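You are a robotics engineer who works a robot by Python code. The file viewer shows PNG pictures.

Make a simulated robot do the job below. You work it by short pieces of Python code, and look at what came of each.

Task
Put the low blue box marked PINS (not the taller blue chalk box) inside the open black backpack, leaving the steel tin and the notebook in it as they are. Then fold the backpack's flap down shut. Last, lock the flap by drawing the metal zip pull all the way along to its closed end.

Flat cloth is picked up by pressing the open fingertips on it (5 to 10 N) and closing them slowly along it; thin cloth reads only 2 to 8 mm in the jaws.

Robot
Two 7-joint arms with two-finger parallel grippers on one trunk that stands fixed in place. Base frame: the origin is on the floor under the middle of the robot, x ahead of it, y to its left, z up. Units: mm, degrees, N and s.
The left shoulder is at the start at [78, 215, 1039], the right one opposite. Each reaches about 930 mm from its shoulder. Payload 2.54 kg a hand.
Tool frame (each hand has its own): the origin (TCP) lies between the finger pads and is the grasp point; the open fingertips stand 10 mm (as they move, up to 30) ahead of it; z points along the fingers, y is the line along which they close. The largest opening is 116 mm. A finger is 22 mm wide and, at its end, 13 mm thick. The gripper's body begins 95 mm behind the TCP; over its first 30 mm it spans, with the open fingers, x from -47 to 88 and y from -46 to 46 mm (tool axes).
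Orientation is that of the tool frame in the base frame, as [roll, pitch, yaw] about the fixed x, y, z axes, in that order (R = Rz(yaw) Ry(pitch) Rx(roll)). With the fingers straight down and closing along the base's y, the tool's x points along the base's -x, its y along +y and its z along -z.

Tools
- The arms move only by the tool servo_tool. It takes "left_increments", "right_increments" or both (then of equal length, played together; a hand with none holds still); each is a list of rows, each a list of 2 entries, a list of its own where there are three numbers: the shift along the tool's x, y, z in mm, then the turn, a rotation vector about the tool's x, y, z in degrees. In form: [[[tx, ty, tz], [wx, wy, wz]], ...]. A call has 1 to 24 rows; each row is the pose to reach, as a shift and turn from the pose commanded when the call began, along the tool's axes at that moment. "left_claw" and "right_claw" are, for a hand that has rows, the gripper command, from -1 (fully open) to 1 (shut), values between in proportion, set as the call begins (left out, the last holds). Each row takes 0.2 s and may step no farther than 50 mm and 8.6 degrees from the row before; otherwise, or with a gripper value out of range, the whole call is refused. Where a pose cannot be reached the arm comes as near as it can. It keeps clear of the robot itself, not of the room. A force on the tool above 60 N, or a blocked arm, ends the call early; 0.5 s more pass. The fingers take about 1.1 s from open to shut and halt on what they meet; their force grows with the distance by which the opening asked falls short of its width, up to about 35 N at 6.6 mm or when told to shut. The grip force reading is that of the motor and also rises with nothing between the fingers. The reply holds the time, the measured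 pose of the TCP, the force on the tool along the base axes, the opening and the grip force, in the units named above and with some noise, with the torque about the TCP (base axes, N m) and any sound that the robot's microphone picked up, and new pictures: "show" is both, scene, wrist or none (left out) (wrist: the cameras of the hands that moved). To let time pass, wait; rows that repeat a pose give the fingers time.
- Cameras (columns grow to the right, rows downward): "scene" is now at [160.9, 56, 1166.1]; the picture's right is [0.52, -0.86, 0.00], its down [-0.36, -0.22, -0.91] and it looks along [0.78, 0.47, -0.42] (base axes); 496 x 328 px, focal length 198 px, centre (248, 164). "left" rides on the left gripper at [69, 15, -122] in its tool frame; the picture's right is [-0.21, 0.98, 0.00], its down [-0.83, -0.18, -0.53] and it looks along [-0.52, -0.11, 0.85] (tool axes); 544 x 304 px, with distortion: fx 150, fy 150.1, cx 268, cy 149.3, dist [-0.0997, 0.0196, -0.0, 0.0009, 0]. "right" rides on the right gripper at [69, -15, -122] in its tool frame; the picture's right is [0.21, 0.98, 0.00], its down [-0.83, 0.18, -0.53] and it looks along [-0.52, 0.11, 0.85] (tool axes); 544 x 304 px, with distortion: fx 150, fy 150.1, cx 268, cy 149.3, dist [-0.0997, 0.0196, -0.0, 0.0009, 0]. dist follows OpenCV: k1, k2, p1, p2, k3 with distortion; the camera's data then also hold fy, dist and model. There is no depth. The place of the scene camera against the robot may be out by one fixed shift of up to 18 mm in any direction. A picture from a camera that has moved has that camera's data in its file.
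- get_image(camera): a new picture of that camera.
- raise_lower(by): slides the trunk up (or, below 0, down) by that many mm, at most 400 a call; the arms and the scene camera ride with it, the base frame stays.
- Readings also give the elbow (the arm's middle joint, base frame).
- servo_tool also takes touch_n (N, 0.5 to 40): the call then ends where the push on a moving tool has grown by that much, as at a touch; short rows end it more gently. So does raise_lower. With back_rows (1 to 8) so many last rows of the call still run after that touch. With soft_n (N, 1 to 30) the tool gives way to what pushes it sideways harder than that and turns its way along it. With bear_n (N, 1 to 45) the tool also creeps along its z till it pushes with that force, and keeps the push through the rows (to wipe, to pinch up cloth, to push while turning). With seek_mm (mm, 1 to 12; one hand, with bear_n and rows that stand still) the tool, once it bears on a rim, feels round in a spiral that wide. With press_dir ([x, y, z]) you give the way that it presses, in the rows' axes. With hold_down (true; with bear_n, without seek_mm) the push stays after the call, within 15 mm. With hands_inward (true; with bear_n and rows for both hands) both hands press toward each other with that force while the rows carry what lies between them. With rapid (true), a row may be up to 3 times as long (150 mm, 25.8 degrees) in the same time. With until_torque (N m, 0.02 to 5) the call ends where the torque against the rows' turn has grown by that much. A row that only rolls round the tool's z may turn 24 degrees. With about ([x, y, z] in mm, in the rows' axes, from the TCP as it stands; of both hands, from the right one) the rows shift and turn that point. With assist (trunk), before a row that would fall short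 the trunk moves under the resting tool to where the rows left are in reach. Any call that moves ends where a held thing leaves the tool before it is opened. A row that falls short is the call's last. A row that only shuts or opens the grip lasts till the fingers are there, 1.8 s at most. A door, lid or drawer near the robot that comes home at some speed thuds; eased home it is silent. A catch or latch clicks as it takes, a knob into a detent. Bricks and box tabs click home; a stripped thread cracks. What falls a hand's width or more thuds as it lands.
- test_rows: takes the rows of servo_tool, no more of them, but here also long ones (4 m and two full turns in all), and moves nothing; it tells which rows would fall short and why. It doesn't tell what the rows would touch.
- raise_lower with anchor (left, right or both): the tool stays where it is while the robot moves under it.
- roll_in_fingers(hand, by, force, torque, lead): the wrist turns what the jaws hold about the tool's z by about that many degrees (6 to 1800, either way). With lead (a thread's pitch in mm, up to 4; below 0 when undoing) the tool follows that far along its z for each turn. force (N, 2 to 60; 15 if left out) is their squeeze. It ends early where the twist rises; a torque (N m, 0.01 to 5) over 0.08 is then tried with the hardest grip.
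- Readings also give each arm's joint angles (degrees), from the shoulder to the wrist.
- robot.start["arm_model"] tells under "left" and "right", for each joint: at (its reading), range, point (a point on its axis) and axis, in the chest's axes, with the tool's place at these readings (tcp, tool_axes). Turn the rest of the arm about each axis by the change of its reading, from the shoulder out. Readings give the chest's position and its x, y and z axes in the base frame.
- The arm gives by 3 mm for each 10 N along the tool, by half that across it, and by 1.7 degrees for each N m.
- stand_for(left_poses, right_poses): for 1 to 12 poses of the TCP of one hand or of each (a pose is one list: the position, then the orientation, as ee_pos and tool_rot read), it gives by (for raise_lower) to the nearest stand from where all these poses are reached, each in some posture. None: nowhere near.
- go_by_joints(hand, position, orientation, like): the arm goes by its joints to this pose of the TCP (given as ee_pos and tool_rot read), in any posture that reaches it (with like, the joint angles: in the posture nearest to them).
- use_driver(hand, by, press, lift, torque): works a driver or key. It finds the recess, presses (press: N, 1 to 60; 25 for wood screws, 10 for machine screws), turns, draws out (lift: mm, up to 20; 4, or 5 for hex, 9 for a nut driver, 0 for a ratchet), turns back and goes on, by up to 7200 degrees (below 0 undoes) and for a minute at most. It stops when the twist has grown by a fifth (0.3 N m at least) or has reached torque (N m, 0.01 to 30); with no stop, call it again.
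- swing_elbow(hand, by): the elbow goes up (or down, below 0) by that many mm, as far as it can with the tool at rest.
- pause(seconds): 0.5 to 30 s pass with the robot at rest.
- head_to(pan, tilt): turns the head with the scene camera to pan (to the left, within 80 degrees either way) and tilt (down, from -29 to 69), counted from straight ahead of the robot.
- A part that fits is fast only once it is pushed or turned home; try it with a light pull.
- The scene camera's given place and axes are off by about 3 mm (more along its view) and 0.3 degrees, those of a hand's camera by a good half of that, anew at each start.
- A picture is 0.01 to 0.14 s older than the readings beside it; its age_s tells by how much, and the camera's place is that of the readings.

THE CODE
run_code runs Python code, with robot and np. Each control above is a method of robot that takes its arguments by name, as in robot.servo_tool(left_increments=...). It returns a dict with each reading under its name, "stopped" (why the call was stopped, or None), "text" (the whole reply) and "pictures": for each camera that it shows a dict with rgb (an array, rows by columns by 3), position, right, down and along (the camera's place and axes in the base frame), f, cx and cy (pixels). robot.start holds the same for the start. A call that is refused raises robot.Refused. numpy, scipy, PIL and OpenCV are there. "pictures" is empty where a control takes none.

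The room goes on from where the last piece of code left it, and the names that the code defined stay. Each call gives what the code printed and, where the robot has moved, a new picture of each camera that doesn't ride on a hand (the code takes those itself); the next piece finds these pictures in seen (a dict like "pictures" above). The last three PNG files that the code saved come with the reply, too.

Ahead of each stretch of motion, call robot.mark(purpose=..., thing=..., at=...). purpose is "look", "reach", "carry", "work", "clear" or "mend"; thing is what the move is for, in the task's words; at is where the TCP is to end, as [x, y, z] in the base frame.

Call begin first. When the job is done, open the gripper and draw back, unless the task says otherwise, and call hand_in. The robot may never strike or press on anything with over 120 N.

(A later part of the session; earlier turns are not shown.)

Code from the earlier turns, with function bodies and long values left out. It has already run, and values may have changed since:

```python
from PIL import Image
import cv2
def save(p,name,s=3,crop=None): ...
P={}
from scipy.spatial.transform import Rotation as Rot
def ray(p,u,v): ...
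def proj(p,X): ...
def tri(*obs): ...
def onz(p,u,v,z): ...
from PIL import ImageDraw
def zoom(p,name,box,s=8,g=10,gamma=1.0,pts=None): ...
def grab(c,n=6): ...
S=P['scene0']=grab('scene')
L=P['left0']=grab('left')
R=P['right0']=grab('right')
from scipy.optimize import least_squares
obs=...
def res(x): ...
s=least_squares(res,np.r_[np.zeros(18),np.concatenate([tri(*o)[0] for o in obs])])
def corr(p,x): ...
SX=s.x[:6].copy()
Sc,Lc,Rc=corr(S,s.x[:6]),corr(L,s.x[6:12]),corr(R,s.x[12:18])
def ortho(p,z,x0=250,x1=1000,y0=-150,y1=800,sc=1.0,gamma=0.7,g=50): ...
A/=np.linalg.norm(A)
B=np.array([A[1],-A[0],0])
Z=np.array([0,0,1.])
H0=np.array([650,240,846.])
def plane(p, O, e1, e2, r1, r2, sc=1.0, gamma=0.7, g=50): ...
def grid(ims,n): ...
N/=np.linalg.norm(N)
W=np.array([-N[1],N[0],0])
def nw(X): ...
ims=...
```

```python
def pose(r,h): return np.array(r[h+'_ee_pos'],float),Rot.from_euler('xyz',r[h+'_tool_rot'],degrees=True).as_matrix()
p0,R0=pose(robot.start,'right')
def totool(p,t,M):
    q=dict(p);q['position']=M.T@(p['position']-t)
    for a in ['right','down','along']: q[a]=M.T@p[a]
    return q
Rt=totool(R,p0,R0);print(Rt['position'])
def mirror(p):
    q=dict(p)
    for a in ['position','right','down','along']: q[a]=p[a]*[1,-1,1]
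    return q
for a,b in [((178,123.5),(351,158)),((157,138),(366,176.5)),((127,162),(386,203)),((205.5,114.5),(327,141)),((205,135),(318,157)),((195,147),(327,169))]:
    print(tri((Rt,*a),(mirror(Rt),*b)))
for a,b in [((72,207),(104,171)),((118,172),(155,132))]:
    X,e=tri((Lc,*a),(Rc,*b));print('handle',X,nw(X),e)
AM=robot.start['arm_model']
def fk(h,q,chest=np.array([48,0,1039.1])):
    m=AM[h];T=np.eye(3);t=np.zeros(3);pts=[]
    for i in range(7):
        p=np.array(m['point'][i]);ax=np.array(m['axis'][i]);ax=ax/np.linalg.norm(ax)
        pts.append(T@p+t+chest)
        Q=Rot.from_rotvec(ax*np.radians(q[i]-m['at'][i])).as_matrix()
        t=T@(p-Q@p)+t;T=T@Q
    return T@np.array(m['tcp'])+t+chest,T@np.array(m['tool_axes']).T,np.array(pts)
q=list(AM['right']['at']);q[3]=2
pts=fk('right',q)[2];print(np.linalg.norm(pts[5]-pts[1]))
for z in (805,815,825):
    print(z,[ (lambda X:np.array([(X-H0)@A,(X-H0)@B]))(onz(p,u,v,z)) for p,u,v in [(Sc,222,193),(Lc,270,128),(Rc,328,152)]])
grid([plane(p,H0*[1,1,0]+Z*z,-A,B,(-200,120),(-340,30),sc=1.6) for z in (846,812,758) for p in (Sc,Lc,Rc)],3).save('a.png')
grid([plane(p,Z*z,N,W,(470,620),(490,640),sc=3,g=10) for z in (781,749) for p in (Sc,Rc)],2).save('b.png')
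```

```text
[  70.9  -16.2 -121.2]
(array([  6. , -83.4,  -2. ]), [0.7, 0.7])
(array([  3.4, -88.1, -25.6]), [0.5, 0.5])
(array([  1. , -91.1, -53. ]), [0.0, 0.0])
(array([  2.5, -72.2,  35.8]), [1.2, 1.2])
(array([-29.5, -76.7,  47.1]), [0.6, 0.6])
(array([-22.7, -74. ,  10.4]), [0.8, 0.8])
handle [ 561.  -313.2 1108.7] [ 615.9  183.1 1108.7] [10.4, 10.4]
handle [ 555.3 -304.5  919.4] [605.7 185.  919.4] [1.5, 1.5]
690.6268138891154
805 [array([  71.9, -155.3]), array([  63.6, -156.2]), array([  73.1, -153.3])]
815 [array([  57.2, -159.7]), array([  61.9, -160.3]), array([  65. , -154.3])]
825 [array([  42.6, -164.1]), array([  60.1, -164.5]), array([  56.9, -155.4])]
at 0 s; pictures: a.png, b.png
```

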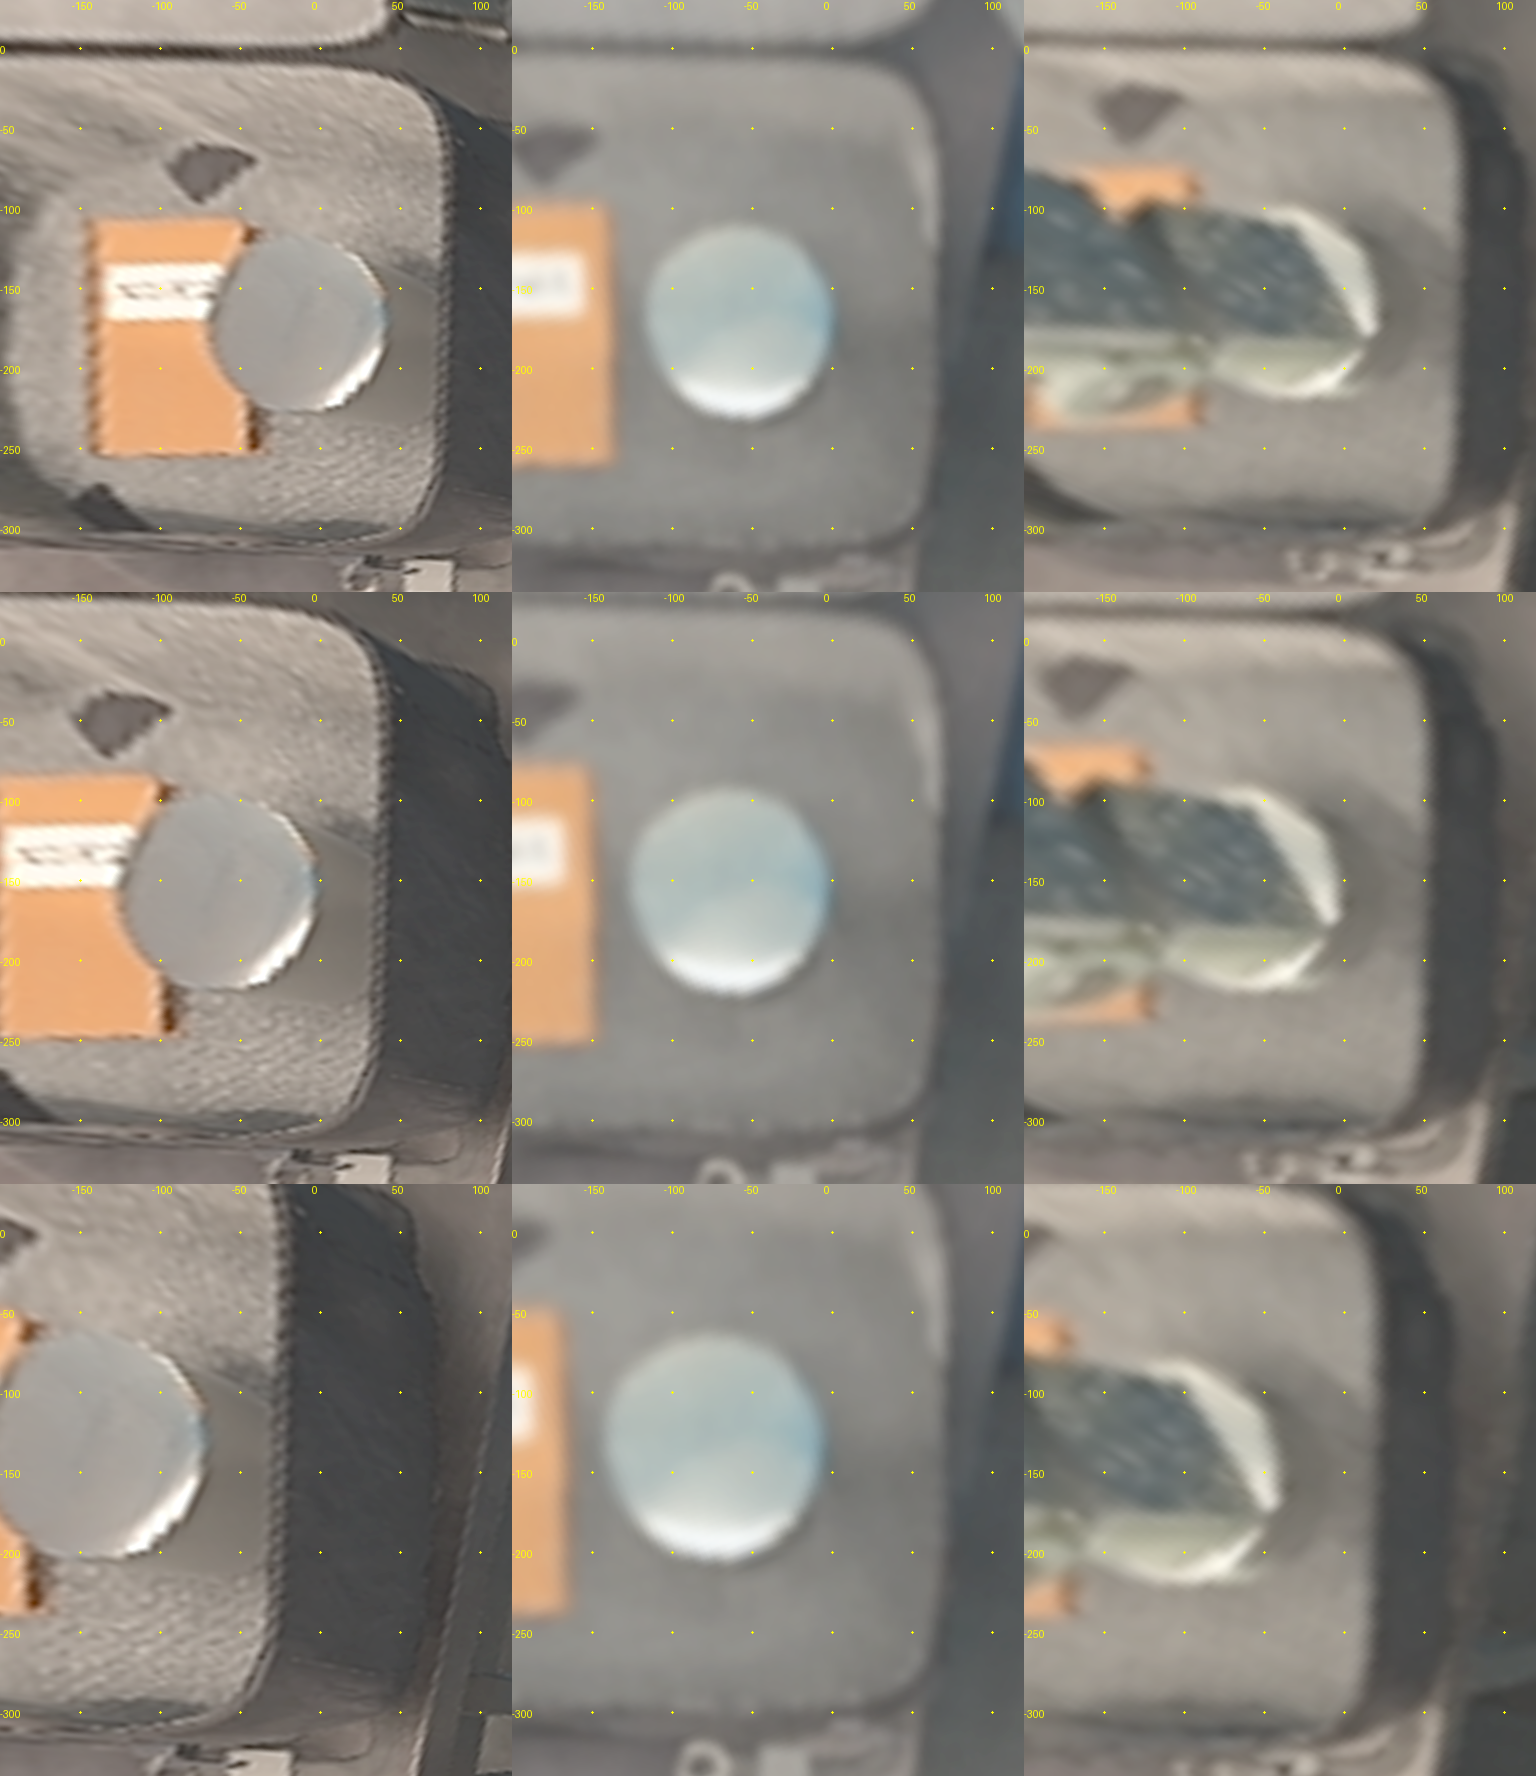

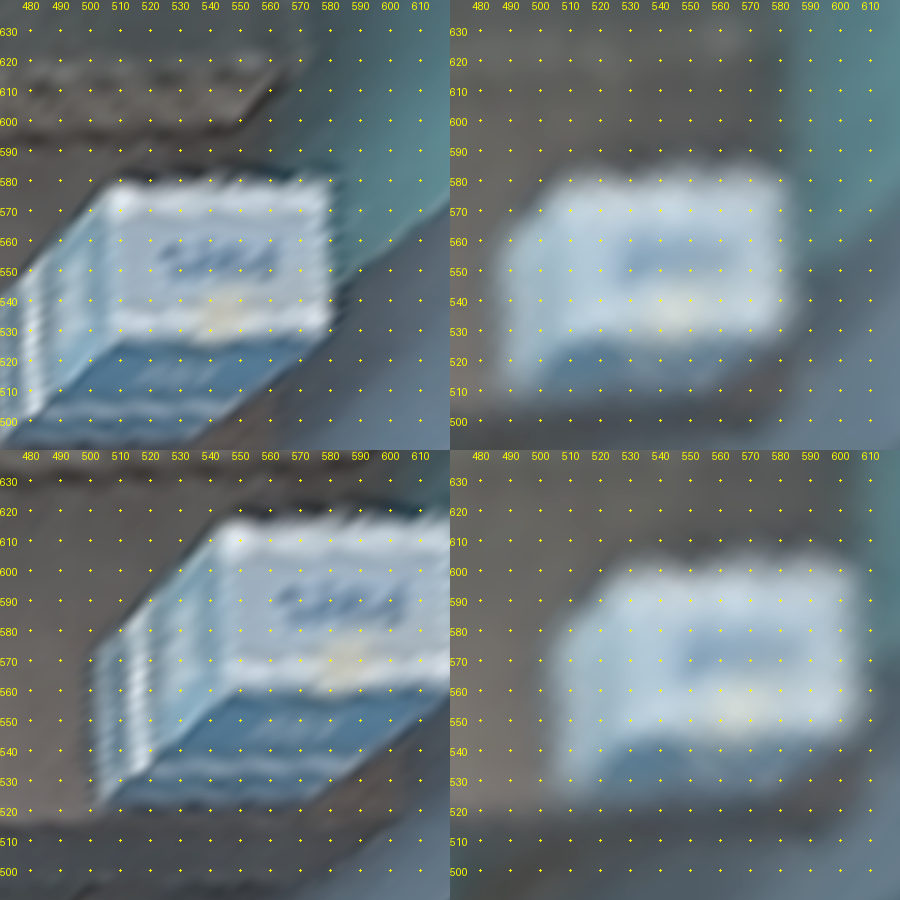

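```python
from scipy.interpolate import CubicSpline,PchipInterpolator
from scipy.spatial.transform import RotationSpline,Slerp
def bag(a,b,z): return H0*[1,1,0]+a*A+b*B+z*Z
def ab(X): X=np.array(X,float);return np.stack([(X-H0)@A,(X-H0)@B,X[...,2]],-1)
def rv(v,deg): return Rot.from_rotvec(np.array(v,float)/np.linalg.norm(v)*np.radians(deg)).as_matrix()
def frame(z,x):
    z=np.array(z,float);z/=np.linalg.norm(z);x=np.array(x,float);x=x-z*(x@z);x/=np.linalg.norm(x)
    return np.stack([x,np.cross(z,x),z],1)
def eul(M): return Rot.from_matrix(M).as_euler('xyz',degrees=True)
r=robot.get_image(camera='left');print(r.keys())
last=robot.start
def path(p0,R0,wps,v=45,w=7.5,n=None,ease=True):
    Ps=np.array([p0]+[x[0] for x in wps]);Rs=Rot.from_matrix([R0]+[x[1] for x in wps])
    d=np.maximum(np.linalg.norm(np.diff(Ps,axis=0),axis=1)/v,np.degrees((Rs[:-1].inv()*Rs[1:]).magnitude())/w)+1e-6
    t=np.r_[0,np.cumsum(d)];T=t[-1]
    cs=PchipInterpolator(t,ab(Ps));sl=Slerp(t,Rs)
    if n is None: n=max(2,int(np.ceil(T+(2 if ease else 0))))
    sp=np.ones(n)
    if ease:
        k=np.arange(n);sp=np.minimum(1,np.minimum(k+1,n-k)/3)
    s=np.minimum(np.cumsum(sp)/sp.sum()*T,T)
    return [(bag(*cs(x)),sl(x).as_matrix()) for x in s]
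def rows(p0,R0,ps): return [[(R0.T@(p-p0)).tolist(),np.degrees(Rot.from_matrix(R0.T@M).as_rotvec()).tolist()] for p,M in ps]
def flap_pts(th=52):
    e=B*np.cos(np.radians(th))+Z*np.sin(np.radians(th));nn=B*np.sin(np.radians(th))-Z*np.cos(np.radians(th));o=[]
    for a in np.arange(-78,360,8.):
        for r_ in np.arange(0,320,8.):
            dx=max(0,-23-a);dy=max(0,abs(r_-158)-103);ins=55-np.hypot(dx,dy)
            if ins>=0:
                h=55*np.sqrt(1-(1-ins/55)**2)
                o+=[H0+a*A+r_*e,H0+a*A+r_*e+h*nn]
    return np.array(o)
from scipy.spatial import cKDTree
FT=cKDTree(flap_pts())
def hand_pts(op):
    o=[]
    for s in (-1,1):
        for x in (-12,12):
            o+=[[x,s*(op/2+13),28]]+[[x,s*(op/2+30),z] for z in (12,-15,-45)]
        for x in (-47,0,45,88):
            o+=[[x,s*46,z] for z in (-95,-125,-150)]
    return np.array(o,float)
def clear(ps,op,sh=np.array([78,215,1039.])):
    for p,M in ps:
        X=p+hand_pts(op)@M.T;wr=p-235*M[:,2];fa=wr+np.linspace(0,.4,20)[:,None]*(sh-wr)
        print(ab(p),'hand-flap %.0f wall %.0f wristaxis-flap %.0f reach %.0f'%(FT.query(X)[0].min(),605-(X@N).max(),FT.query(np.vstack([fa,p-180*M[:,2]]))[0].min(),np.linalg.norm(wr-sh)))
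Rg=rv(N,5)@rv(W,-10)@frame(-Z,-N);print(Rg[:,2]@N,Rg[:,2]@W,eul(Rg))
boxc=N*543+W*554+Z*765
pg=boxc-5*N-Rg[:,2]*19
pl,Rl=pose(last,'left')
Rm=Slerp([0,1],Rot.from_matrix([Rl,Rg]))
pre=pg+Z*62-W*22-N*5
ps=path(pl,Rl,[(bag(-120,-150,1010),Rm(.5).as_matrix()),(bag(-200,60,895),Rm(.85).as_matrix()),(pre,Rg)],v=42)
clear(ps+[(pg,Rg)],74);print(len(ps))
print(robot.test_rows(left_increments=rows(pl,Rl,ps+[(pg,Rg)]))['text'])
```

```text
dict_keys(['stopped', 'text', 'taken', 'pictures'])
0.1736481776669304 0.0858316511774313 [174.9  10.  133.4]
[ -15.9 -318.6 1236.2] hand-flap 445 wall 566 wristaxis-flap 579 reach 557
[ -25.8 -306.7 1211.5] hand-flap 421 wall 553 wristaxis-flap 566 reach 535
[ -40.5 -287.4 1175.7] hand-flap 385 wall 532 wristaxis-flap 543 reach 503
[ -55.  -266.2 1141.7] hand-flap 349 wall 510 wristaxis-flap 507 reach 476
[ -69.3 -243.5 1109.5] hand-flap 314 wall 486 wristaxis-flap 471 reach 453
[ -83.5 -219.4 1079.3] hand-flap 281 wall 461 wristaxis-flap 435 reach 435
[ -97.5 -194.  1051.2] hand-flap 250 wall 435 wristaxis-flap 400 reach 422
[-111.3 -167.4 1025.3] hand-flap 221 wall 409 wristaxis-flap 366 reach 414
[-125.2 -139.7 1001.7] hand-flap 186 wall 381 wristaxis-flap 334 reach 412
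[-141.4 -109.2  979.6] hand-flap 148 wall 350 wristaxis-flap 302 reach 415
[-158.7  -75.9  959. ] hand-flap 112 wall 316 wristaxis-flap 271 reach 425
[-175.2  -40.7  939.9] hand-flap 81 wall 281 wristaxis-flap 242 reach 440
[-188.9   -4.3  922.3] hand-flap 56 wall 245 wristaxis-flap 216 reach 462
[-197.8   32.5  906.1] hand-flap 53 wall 210 wristaxis-flap 192 reach 487
[-199.8   68.9  891.6] hand-flap 56 wall 177 wristaxis-flap 168 reach 516
[-195.5  105.7  878.2] hand-flap 58 wall 143 wristaxis-flap 144 reach 549
[-185.8  143.4  866. ] hand-flap 58 wall 110 wristaxis-flap 121 reach 585
[-171.2  181.9  855.1] hand-flap 38 wall 78 wristaxis-flap 102 reach 623
[-158.8  207.9  848.6] hand-flap 25 wall 56 wristaxis-flap 94 reach 650
[-152.   221.   845.6] hand-flap 20 wall 46 wristaxis-flap 91 reach 663
[-131.5  230.5  783.6] hand-flap 21 wall 41 wristaxis-flap 74 reach 678
20
left hand would fall short: row 14, 15, 16, 17, 18, 19, 20, 21 (row 14: joint 1, 2 at its end (1 is at the shoulder); short by 30.0 mm and 2.0 degrees; another posture of the arm reaches the last pose; with assist the robot looks for a place from which the rows are in reach)
at 0 s; pictures: scene
```

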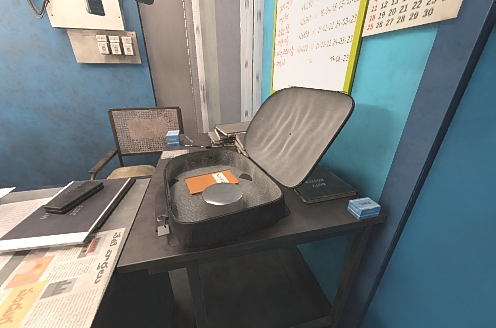

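```python
def ik(h,p,M,q0,chest=np.array([48,0,1039.1]),wq=0.02,m=3):
    rg=np.array(AM[h]['range'])
    def f(q):
        t,T,_=fk(h,q,chest);return np.r_[t-p,4*np.degrees(Rot.from_matrix(M.T@T).as_rotvec()),wq*(q-q0)]
    s=least_squares(f,np.clip(q0,rg[:,0]+m+.1,rg[:,1]-m-.1),bounds=(rg[:,0]+m,rg[:,1]-m),max_nfev=60)
    return s.x,np.linalg.norm(s.fun[:6])
rng=np.random.default_rng(0)
def sols(h,p,M,n=20,**k):
    rg=np.array(AM[h]['range']);o=[]
    for i in range(n):
        q,e=ik(h,p,M,rng.uniform(rg[:,0],rg[:,1]),**k)
        if e<1:o.append(q)
    return o
ql=np.array(last['left_joint angles'])
print('grasp')
for q in sols('left',pg,Rg,12): print(q,fk('left',q)[2][3])
for tgt in [(bag(-150,-100,980),Rm(.8).as_matrix())]:
    print(tgt[0])
    for q in sols('left',*tgt,n=20):
        tr=np.array([fk('left',ql+(q-ql)*s)[0] for s in np.linspace(0,1,11)])
        d=tr-pl;u=(tgt[0]-pl)/np.linalg.norm(tgt[0]-pl)
        print(q,fk('left',q)[2][3],'dev',np.linalg.norm(d-np.outer(d@u,u),axis=1).max().round(),tr[:,2].min().round())
```

```text
grasp
[ 100.    -8.6 -144.    29.4  -36.4   64.5  159.7] [ 419.8  150.8 1083. ]
[  73.9  -11.6  -23.1   29.5 -161.    90.8  155.6] [410.9 137.1 961.9]
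[ 74.1 -11.3 -24.5  29.3  20.4 -90.7 -24. ] [411.5 138.4 962.9]
[ 77.3  -6.8 -45.7  29.3  42.  -87.7 -19.2] [418.5 159.6 976.8]
[ 75.9  -8.2 -38.2  29.4  34.4 -89.  -20.7] [416.2 153.  970.7]
[483.6 170.7 980. ]
[  90.7   46.6  -60.2  113.9   95.7 -112.    30.6] [ 331.1  457.2 1052.1] dev 227.0 952.0
[  90.7   46.6  -60.2  113.9   95.7 -112.    30.6] [ 331.1  457.2 1052.1] dev 227.0 952.0
[  90.7   46.6  -60.2  113.9   95.7 -112.    30.6] [ 331.1  457.2 1052. ] dev 227.0 952.0
[  90.7   46.6  -60.2  113.9  -84.3  112.  -149.4] [ 331.   457.3 1052. ] dev 295.0 980.0
[-56.  129.6  79.2 113.9 109.2 -89.7  25.6] [ 277.7  472.  1169.4] dev 46.0 980.0
at 0 s; pictures: none, as the robot has not moved
```

```python
for tgt in [(bag(-150,-100,980),Rm(.8).as_matrix()),(bag(-215,40,900),Rg),(bag(-215,140,870),Rg)]:
  for q0 in ([105,45,-80,100,95,-95,10],[125,45,-100,100,95,-85,10]):
    q,e=ik('left',*tgt,np.array(q0,float))
    print(tgt[0],q,round(e,1),fk('left',q)[2][3])
    tr=[fk('left',ql+(q-ql)*s) for s in np.linspace(0,1,9)]
    for t,M,pts in tr:
        X=t+hand_pts(116)@M.T
        print('   ',t,'tilt %.0f'%np.degrees(np.arccos(-M[2,2])),'elb',pts[3],'wr',pts[5],'flap %.0f'%FT.query(X)[0].min())
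```

```text
[483.6 170.7 980. ] [ 107.1   50.5  -80.4  113.9  102.6 -100.3   28.6] 0.0 [ 304.4  472.4 1112.4]
    [ 374.3  411.3 1248.7] tilt 0 elb [  73.4  418.  1324.9] wr [ 374.6  411.5 1483.7] flap 447
    [ 336.1  489.6 1197.9] tilt 8 elb [  25.9  474.2 1269.3] wr [ 322.6  518.7 1430.7] flap 474
    [ 324.6  527.  1123.9] tilt 15 elb [   6.8  518.4 1199.6] wr [ 304.6  586.2 1350.5] flap 455
    [ 343.5  521.6 1049.4] tilt 22 elb [  19.3  548.7 1129. ] wr [ 325.   606.3 1267.9] flap 404
    [383.5 478.4 993.2] tilt 25 elb [  60.5  563.6 1071.2] wr [ 373.1  577.9 1205.9] flap 333
    [428.6 407.8 963.9] tilt 25 elb [ 122.1  562.8 1037.2] wr [ 427.8  507.1 1176.9] flap 260
    [463.8 323.6 958.8] tilt 21 elb [ 192.1  546.4 1033.3] wr [ 466.4  406.1 1178.8] flap 205
    [481.6 240.3 967.7] tilt 13 elb [ 257.   515.7 1060. ] wr [ 473.6  291.3 1197. ] flap 157
    [483.6 170.7 980. ] tilt 9 elb [ 304.4  472.4 1112.4] wr [ 448.   180.1 1212.1] flap 133
[483.6 170.7 980. ] [ 124.4   50.3 -101.3  113.9  109.4  -89.5   25.5] 0.0 [ 277.1  471.8 1170.7]
    [ 374.3  411.3 1248.7] tilt 0 elb [  73.4  418.  1324.9] wr [ 374.6  411.5 1483.7] flap 447
    [ 333.2  495.7 1196.9] tilt 10 elb [  17.6  474.9 1266.5] wr [ 312.2  529.5 1428.5] flap 478
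    [ 324.2  533.2 1118.1] tilt 19 elb [  -4.4  519.4 1192.1] wr [ 291.   602.4 1340.2] flap 456
    [ 350.8  520.9 1040.9] tilt 27 elb [  10.8  549.6 1119.2] wr [ 316.8  620.6 1251. ] flap 397
    [398.8 465.8 988.1] tilt 31 elb [  57.9  564.  1064.8] wr [ 374.2  584.  1189.7] flap 318
    [445.9 383.4 966. ] tilt 31 elb [ 124.5  562.5 1041.4] wr [ 434.9  502.5 1168.3] flap 243
    [475.7 294.  966. ] tilt 25 elb [ 193.9  545.5 1054.4] wr [ 472.3  393.6 1178.8] flap 186
    [485.2 217.7 973.6] tilt 15 elb [ 249.2  514.6 1100.8] wr [ 474.5  279.2 1200.1] flap 144
    [483.6 170.7 980. ] tilt 9 elb [ 277.1  471.8 1170.7] wr [ 448.   180.1 1212.1] flap 133
[564.   38.9 900. ] [ 98.2  28.7 -85.7  98.6  89.8 -90.   24. ] 0.0 [ 391.   365.7 1086. ]
    [ 374.3  411.3 1248.7] tilt 0 elb [  73.4  418.  1324.9] wr [ 374.6  411.5 1483.7] flap 447
    [ 348.3  508.  1183. ] tilt 10 elb [  34.   485.2 1258.1] wr [ 330.9  543.7 1414.6] flap 465
    [ 352.   552.5 1086.8] tilt 18 elb [  27.2  533.8 1175.8] wr [ 327.5  622.5 1309.7] flap 428
    [389.8 539.2 989.9] tilt 25 elb [  55.8  560.4 1094.5] wr [ 369.7  637.1 1202.5] flap 351
    [449.4 474.2 917.5] tilt 29 elb [ 115.3  563.5 1030.3] wr [ 442.1  587.2 1123.4] flap 252
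    [509.6 372.3 880.8] tilt 28 elb [194.  542.9 995.6] wr [ 516.4  483.1 1088. ] flap 149
    [552.  253.4 875.2] tilt 23 elb [276.4 500.7 995.7] wr [ 562.9  343.6 1091.9] flap 87
    [568.6 137.1 886.5] tilt 14 elb [ 346.5  440.2 1028.9] wr [ 564.1  192.6 1114.8] flap 8
    [564.   38.9 900. ] tilt 11 elb [ 391.   365.7 1086. ] wr [ 521.1   54.  1130.6] flap 49
[564.   38.9 900. ] [ 111.2   27.9 -102.1   98.6   99.7  -78.3   23. ] 0.0 [ 376.2  361.7 1150.6]
    [ 374.3  411.3 1248.7] tilt 0 elb [  73.4  418.  1324.9] wr [ 374.6  411.5 1483.7] flap 447
    [ 348.3  510.8 1182. ] tilt 12 elb [  28.2  486.  1255.8] wr [ 323.6  552.1 1412. ] flap 466
    [ 356.9  552.5 1082.8] tilt 22 elb [  20.5  534.9 1170.5] wr [ 319.6  633.3 1300.3] flap 424
    [403.5 529.9 986.4] tilt 30 elb [  53.1  561.1 1089.1] wr [ 368.2  643.  1189.4] flap 338
    [469.7 451.3 920.5] tilt 35 elb [ 119.   563.1 1030.6] wr [ 448.6  582.7 1114.2] flap 229
    [528.7 337.2 892.7] tilt 34 elb [ 202.6  541.2 1008.1] wr [ 525.4  467.5 1088.2] flap 127
    [561.7 214.4 891.4] tilt 27 elb [ 284.9  497.7 1025.6] wr [ 567.2  322.2 1100.1] flap 56
    [568.2 108.7 897.5] tilt 17 elb [ 347.1  436.3 1077.5] wr [ 561.7  175.6 1122.7] flap 3
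    [564.   38.9 900. ] tilt 11 elb [ 376.2  361.7 1150.6] wr [ 521.1   54.  1130.6] flap 49
[647.2 -16.5 870. ] [ 95.3  14.6 -87.9  74.9  86.8 -86.2  14.3] 0.0 [ 420.2  283.7 1071.7]
    [ 374.3  411.3 1248.7] tilt 0 elb [  73.4  418.  1324.9] wr [ 374.6  411.5 1483.7] flap 447
    [ 354.6  523.6 1180.8] tilt 12 elb [  37.8  492.  1250.2] wr [ 329.   567.1 1410.3] flap 467
    [ 366.3  578.6 1072.6] tilt 23 elb [  38.1  542.2 1158.5] wr [ 329.2  661.6 1289.3] flap 424
    [416.  566.1 959.7] tilt 31 elb [  77.1  564.2 1069.5] wr [ 383.5  680.9 1162.1] flap 334
    [490.  491.5 873.7] tilt 35 elb [ 147.8  556.5 1001.6] wr [ 475.2  624.1 1067.1] flap 217
    [564.2 373.  829.7] tilt 34 elb [235.6 520.  968. ] wr [ 571.   503.3 1025.1] flap 95
    [618.  235.1 823.9] tilt 27 elb [321.6 458.3 973. ] wr [ 635.6  340.7 1033.1] flap 21
    [643.8 100.3 842. ] tilt 16 elb [ 387.6  377.2 1011.8] wr [ 646.9  163.7 1068.3] flap 2
    [647.2 -16.5 870. ] tilt 11 elb [ 420.2  283.7 1071.7] wr [ 604.3   -1.4 1100.6] flap 68
[647.2 -16.5 870. ] [ 104.3   13.8 -101.8   74.9   98.3  -77.3   13.9] 0.0 [ 412.9  279.7 1120. ]
    [ 374.3  411.3 1248.7] tilt 0 elb [  73.4  418.  1324.9] wr [ 374.6  411.5 1483.7] flap 447
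    [ 355.   524.5 1179. ] tilt 14 elb [  34.   492.7 1248.5] wr [ 324.5  573.9 1406.7] flap 467
    [ 371.   575.9 1068.2] tilt 26 elb [  34.4  543.  1154.9] wr [ 325.4  669.3 1278.9] flap 419
    [427.8 554.4 955.9] tilt 35 elb [  77.   564.5 1066.4] wr [ 385.7  682.9 1148.2] flap 321
    [506.6 467.8 875.7] tilt 40 elb [ 152.9  555.6 1003.6] wr [ 483.9  616.1 1056.6] flap 194
    [578.5 339.4 839.2] tilt 38 elb [244.5 517.7 979.8] wr [ 580.9  485.6 1023.2] flap 68
    [623.5 199.6 836.7] tilt 31 elb [330.3 454.9 998. ] wr [ 640.1  319.  1038.4] flap 22
    [641.4  75.6 850.4] tilt 18 elb [ 390.7  373.1 1050.1] wr [ 644.9  147.6 1074. ] flap 4
    [647.2 -16.5 870. ] tilt 11 elb [ 412.9  279.7 1120. ] wr [ 604.3   -1.4 1100.6] flap 68
at 0 s; pictures: none, as the robot has not moved
```

```python
robot.mark(purpose='reach',thing='low blue box marked PINS',at=pg.tolist())
last=robot.go_by_joints(hand='left',position=bag(-155,-95,985).tolist(),orientation=eul(Rm(.85).as_matrix()).tolist(),like=[107,50,-82,114,103,-100,29])
print(last['text'])
pl,Rl=pose(last,'left')
ps=path(pl,Rl,[(bag(-205,60,895),Rg),(pre,Rg)],v=42)
print(robot.test_rows(left_increments=rows(pl,Rl,ps+[(pg,Rg)]))['text'])
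P['l1']=grab('left',3);P['r1']=grab('right',3)
save(P['l1'],'a.png');save(P['r1'],'b.png')
```

```text
t: 4.3
left_ee_pos: [485.1, 163.6, 984.4]
left_tool_rot: [176.3, 8.8, 140.3]
left_force: [0.4, -0.7, -1.0]
left_ft_torque: [0.0, -0.02, 0.01]
left_grip_width: 115.9
left_grip_force: 0.0
left_joint angles: [105.9, 49.3, -78.1, 113.3, 102.2, -101.2, 26.9]
left_elbow: [311.6, 466.1, 1107.8]
right_ee_pos: [329.3, 53.6, 1249.0]
right_tool_rot: [-180.0, 0.1, -179.9]
right_force: [0.8, 0.2, 0.6]
right_ft_torque: [-0.03, 0.02, 0.0]
right_grip_width: 116.2
right_grip_force: 0.2
right_joint angles: [144.4, 7.8, -80.6, 73.2, -38.0, 115.4, -97.3]
right_elbow: [280.9, -243.5, 1322.5]
trunk travel left (down, up): [-276.0, 13.0]
chest position: [47.9, -0.7, 1037.1]
chest axes: [[1.0, -0.0001, 0.0], [0.0001, 1.0, -0.0002], [0.0, 0.0002, 1.0]]
head pan, tilt: [31.0, 24.9]
every row is in reach
at 4 s; pictures: scene, a.png, b.png
```

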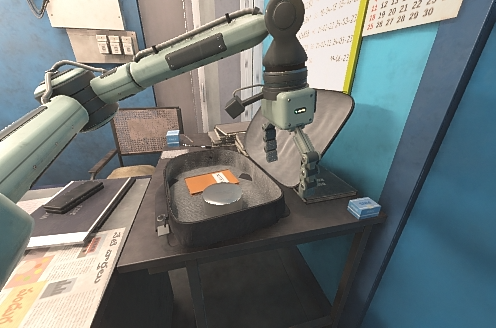

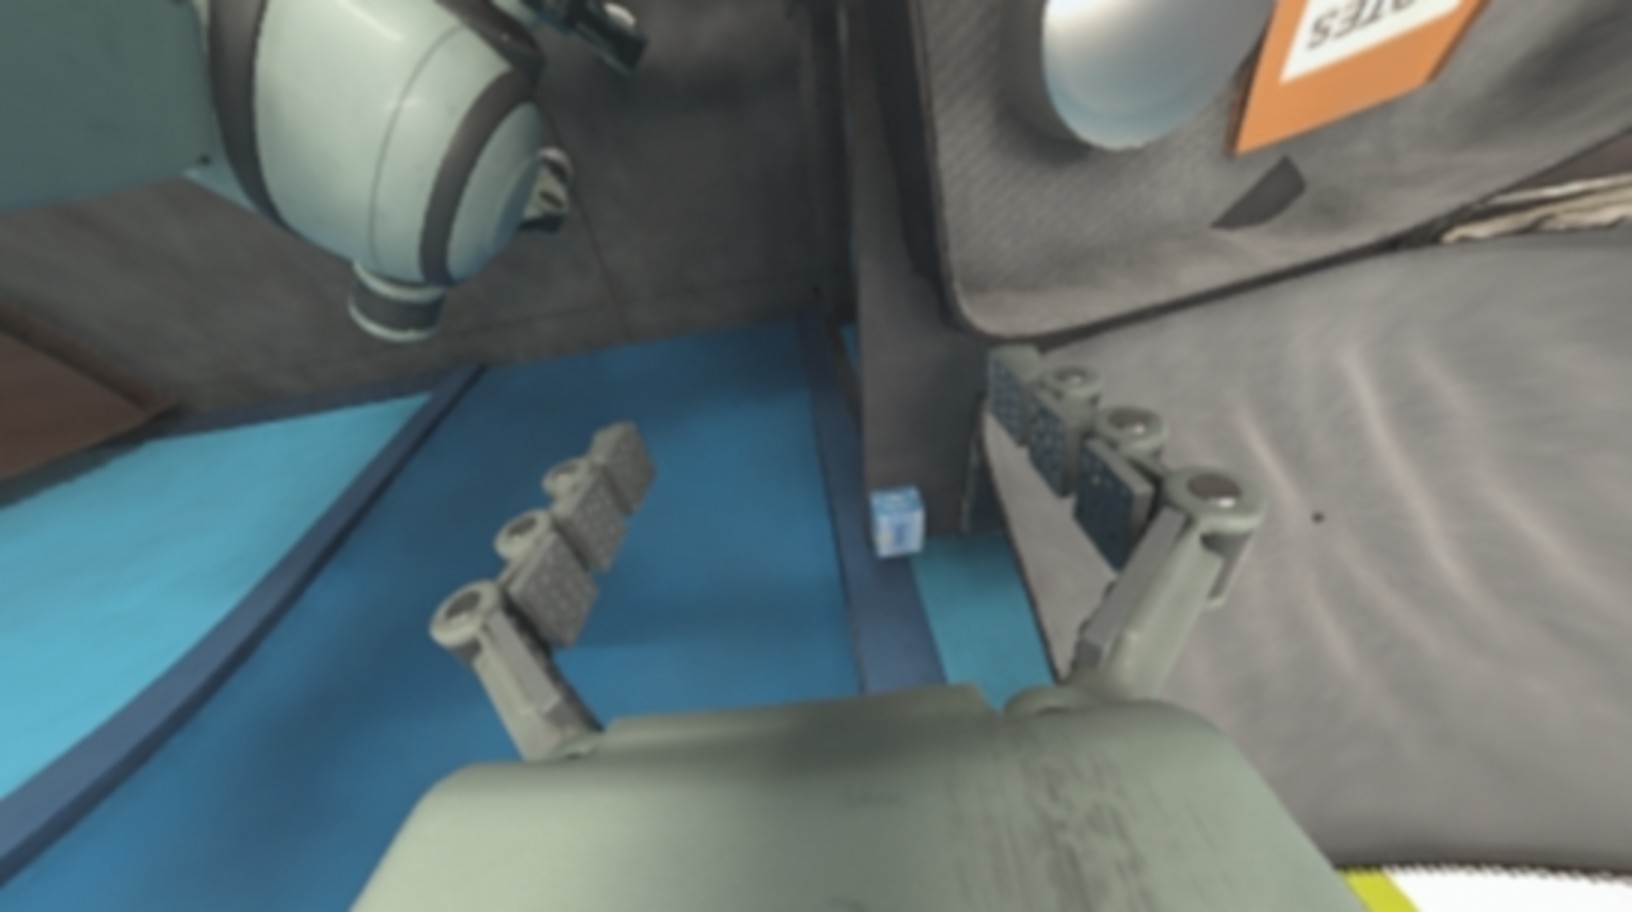

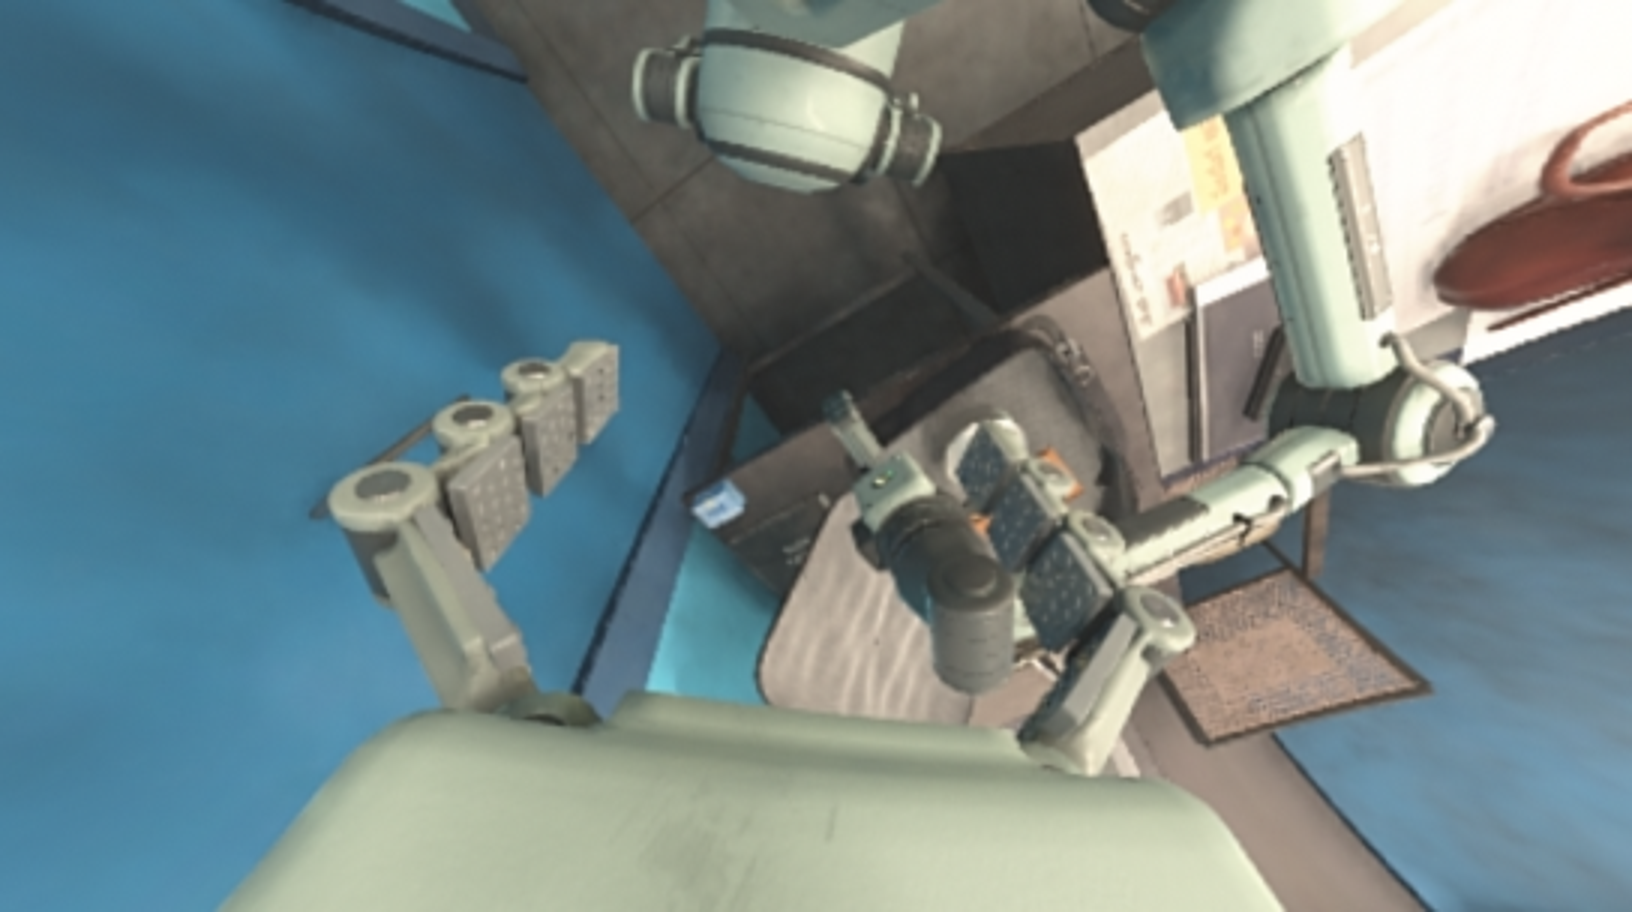

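```python
def claw(op): return float(np.clip(1-2*op/116,-1,1))
def brief(r,h):
    print('t',r['t'],'stopped',r['stopped'],'pos',r[h+'_ee_pos'],'ab',ab(r[h+'_ee_pos']),'rot',r[h+'_tool_rot'],'F',r[h+'_force'],'T',r[h+'_ft_torque'],'w',r[h+'_grip_width'],r[h+'_grip_force'],'q',r[h+'_joint angles'],'elb',r[h+'_elbow'])
def go(h,wps,op=None,v=42,w=7,n=None,ease=True,**k):
    global last
    p,M=pose(last,h);ps=path(p,M,wps,v,w,n,ease)
    a={h+'_increments':rows(p,M,ps)}
    if op is not None:a[h+'_claw']=claw(op)
    last=robot.servo_tool(**a,**k);brief(last,h);return last
Rg=rv(N,3)@rv(W,-11)@frame(-Z,-N)
pg=boxc-5*N-Rg[:,2]*19
pre=pg+Z*58-W*14-N*8
go('left',[(bag(-200,60,895),Rg),(pre,Rg)],op=74)
P['l2']=grab('left',3);P['r2']=grab('right',3);P['s2']=corr(grab('scene',3),SX)
bx=np.array([N*n+W*w+Z*z for n in (505,581) for w in (527,581) for z in (749,781)])
zoom(P['l2'],'a.png',(150,40,400,260),5,pts=bx)
pl,Rl=pose(last,'left')
zoom(P['s2'],'b.png',(290,70,410,240),7,pts=np.vstack([bx,pl,pl+hand_pts(74)@Rl.T]))
grid([plane(p,Z*z,N,W,(470,620),(490,640),sc=3,g=10) for z in (781,749) for p in (P['l1'],P['l2'])],2).save('c.png')
```

```text
t 7.0 stopped None pos [752.7, 1.9, 843.1] ab [-141.1  217.6  843.1] rot [177.0, 10.9, 133.9] F [0.5, 0.1, 0.6] T [-0.01, 0.01, -0.01] w 74.3 0.1 q [92.3, 2.5, -87.7, 39.0, 88.3, -82.1, -9.2] elb [426.1, 209.6, 1053.5]
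at 7 s; pictures: scene, a.png, b.png, c.png
```

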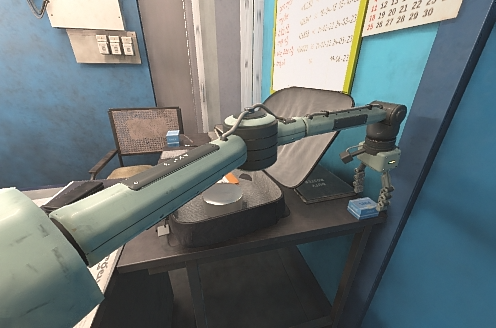

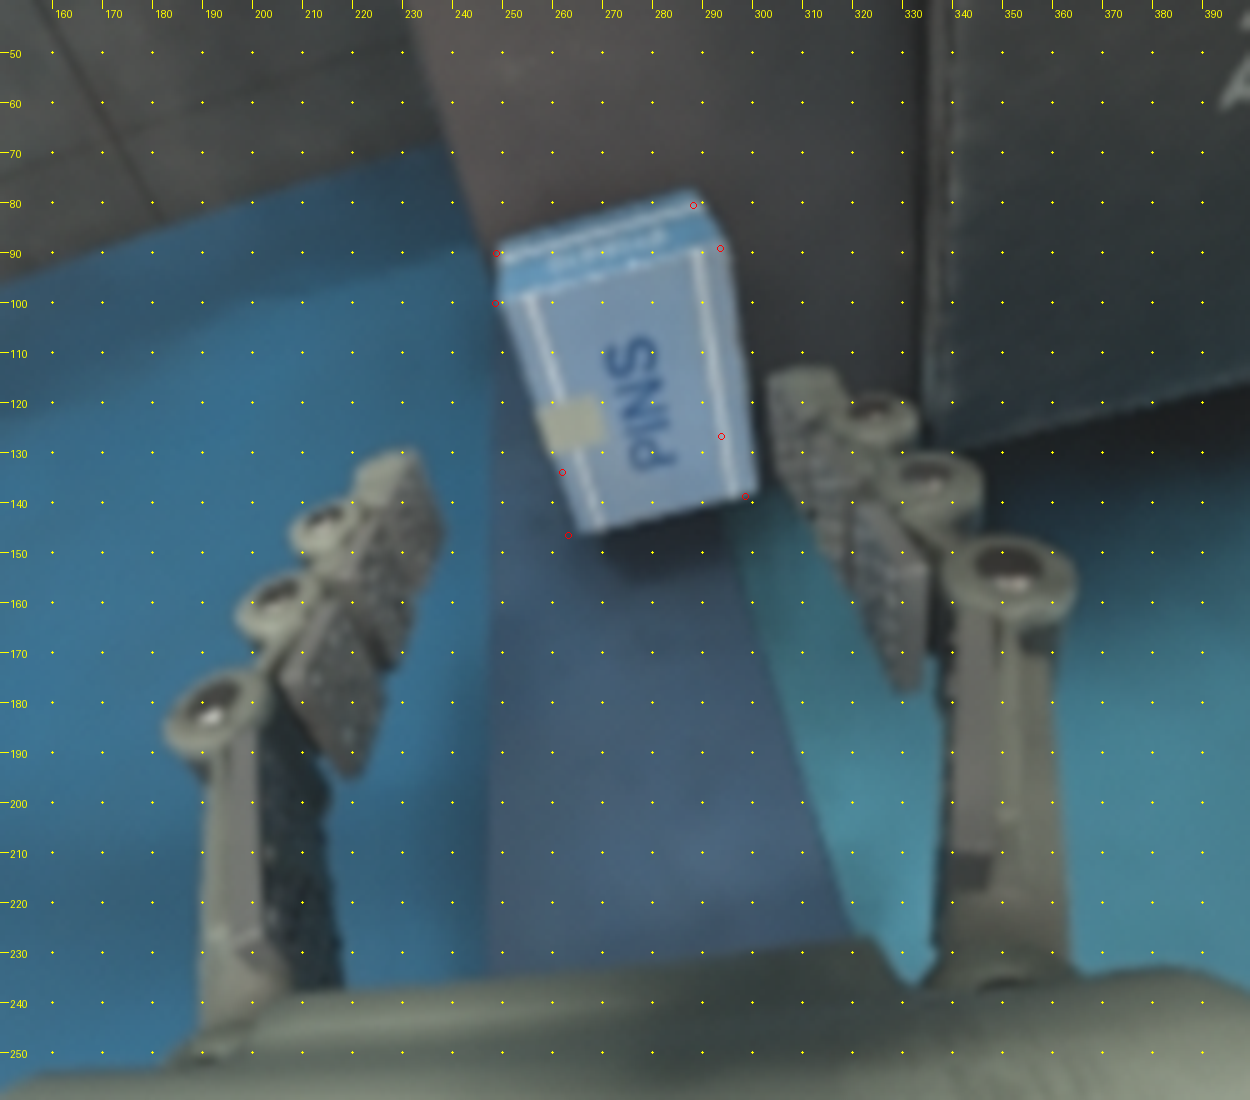

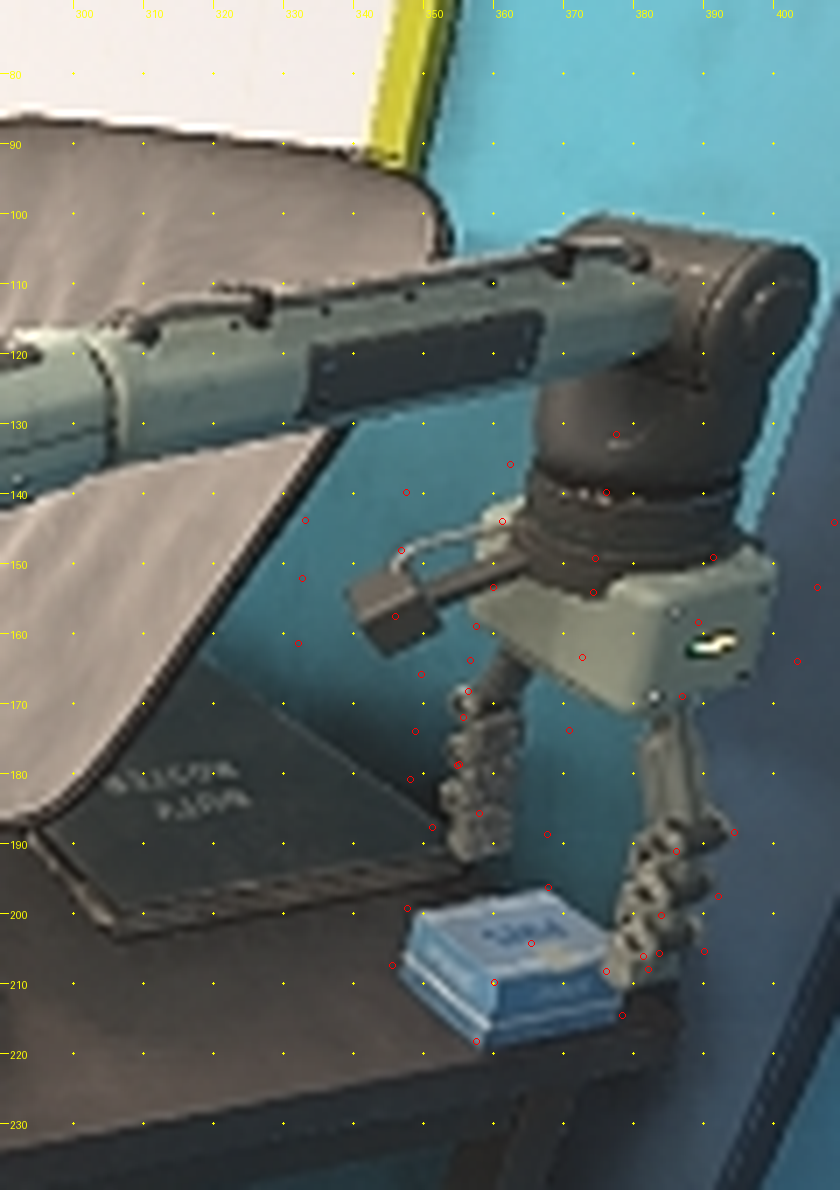

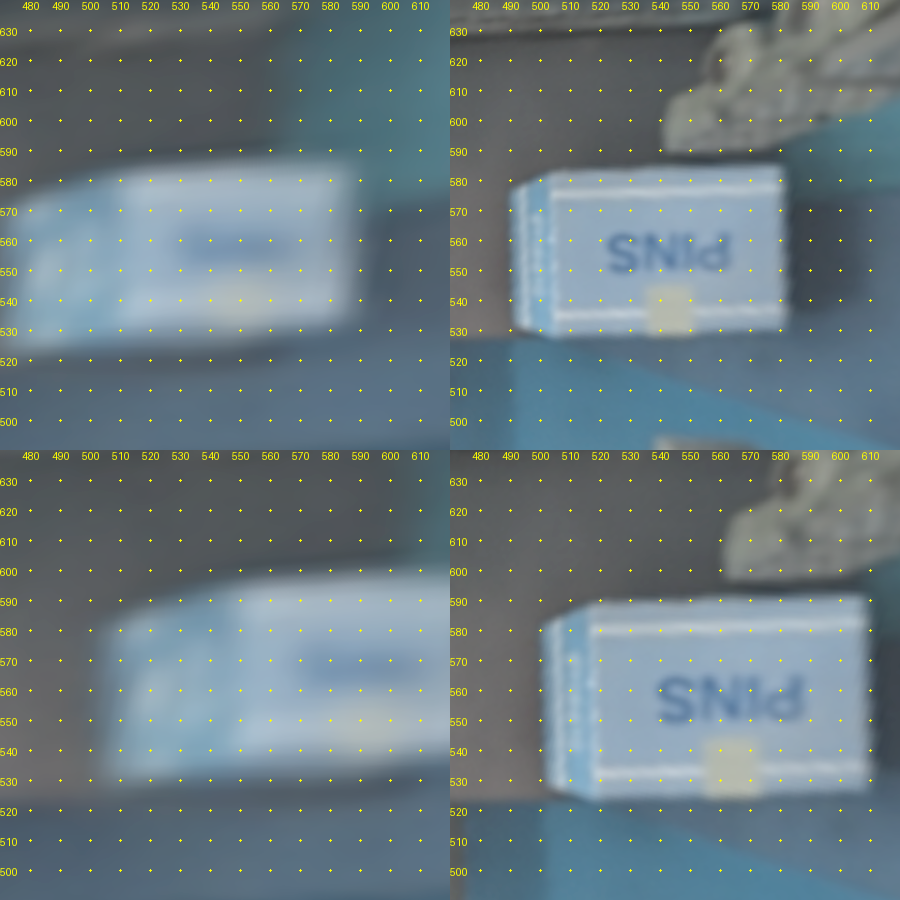

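```python
Lt=totool(P['l2'],*pose(last,'left'))
for (u,v),y in [((232,129),-37),((303,114),37)]:
    o,d=ray(Lt,u,v);print(o+d*(y-o[1])/d[1])
boxc=N*543+W*556.3+Z*765.5
Rg=rv(Z,1.5)@rv(N,2.5)@rv(W,-11)@frame(-Z,-N)
pg=boxc-3*N-Rg[:,2]*23
go('left',[(pg+Z*30-N*3,Rg),(pg,Rg)],n=5)
```

```text
[ 11.3 -37.   25.5]
[17.5 37.  10.1]
t 8.4 stopped None pos [772.7, 3.4, 786.9] ab [-128.7  233.4  786.9] rot [177.4, 11.0, 135.6] F [-1.0, 0.0, 0.2] T [0.02, -0.01, -0.03] w 74.3 0.1 q [87.4, -3.3, -87.0, 25.6, 86.5, -77.7, -15.3] elb [424.9, 174.3, 1024.4]
at 8 s; pictures: scene
```

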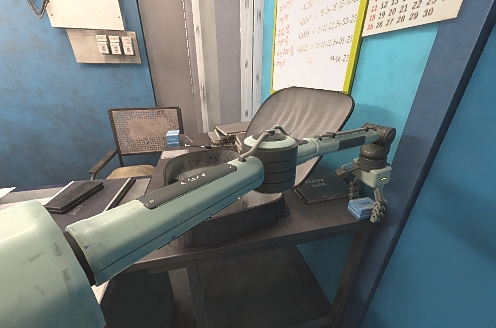

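```python
P['l3']=grab('left',2)
last=robot.servo_tool(left_increments=[[[0,0,0],[0,0,0]]],left_claw=claw(49.5));brief(last,'left')
P['l4']=grab('left',2);P['s4']=corr(grab('scene',3),SX)
zoom(P['l3'],'a.png',(150,40,400,260),4);zoom(P['l4'],'b.png',(150,40,400,260),4);zoom(P['s4'],'c.png',(320,150,410,240),9)
```

```text
t 10.2 stopped None pos [767.3, -2.9, 789.2] ab [-137.   232.4  789.2] rot [177.4, 10.8, 134.8] F [-14.6, -6.8, 3.1] T [0.32, 0.06, 0.11] w 53.1 18.2 q [87.5, -3.5, -87.1, 26.5, 86.6, -78.1, -15.1] elb [426.2, 176.0, 1024.8]
at 10 s; pictures: scene, a.png, b.png, c.png
```

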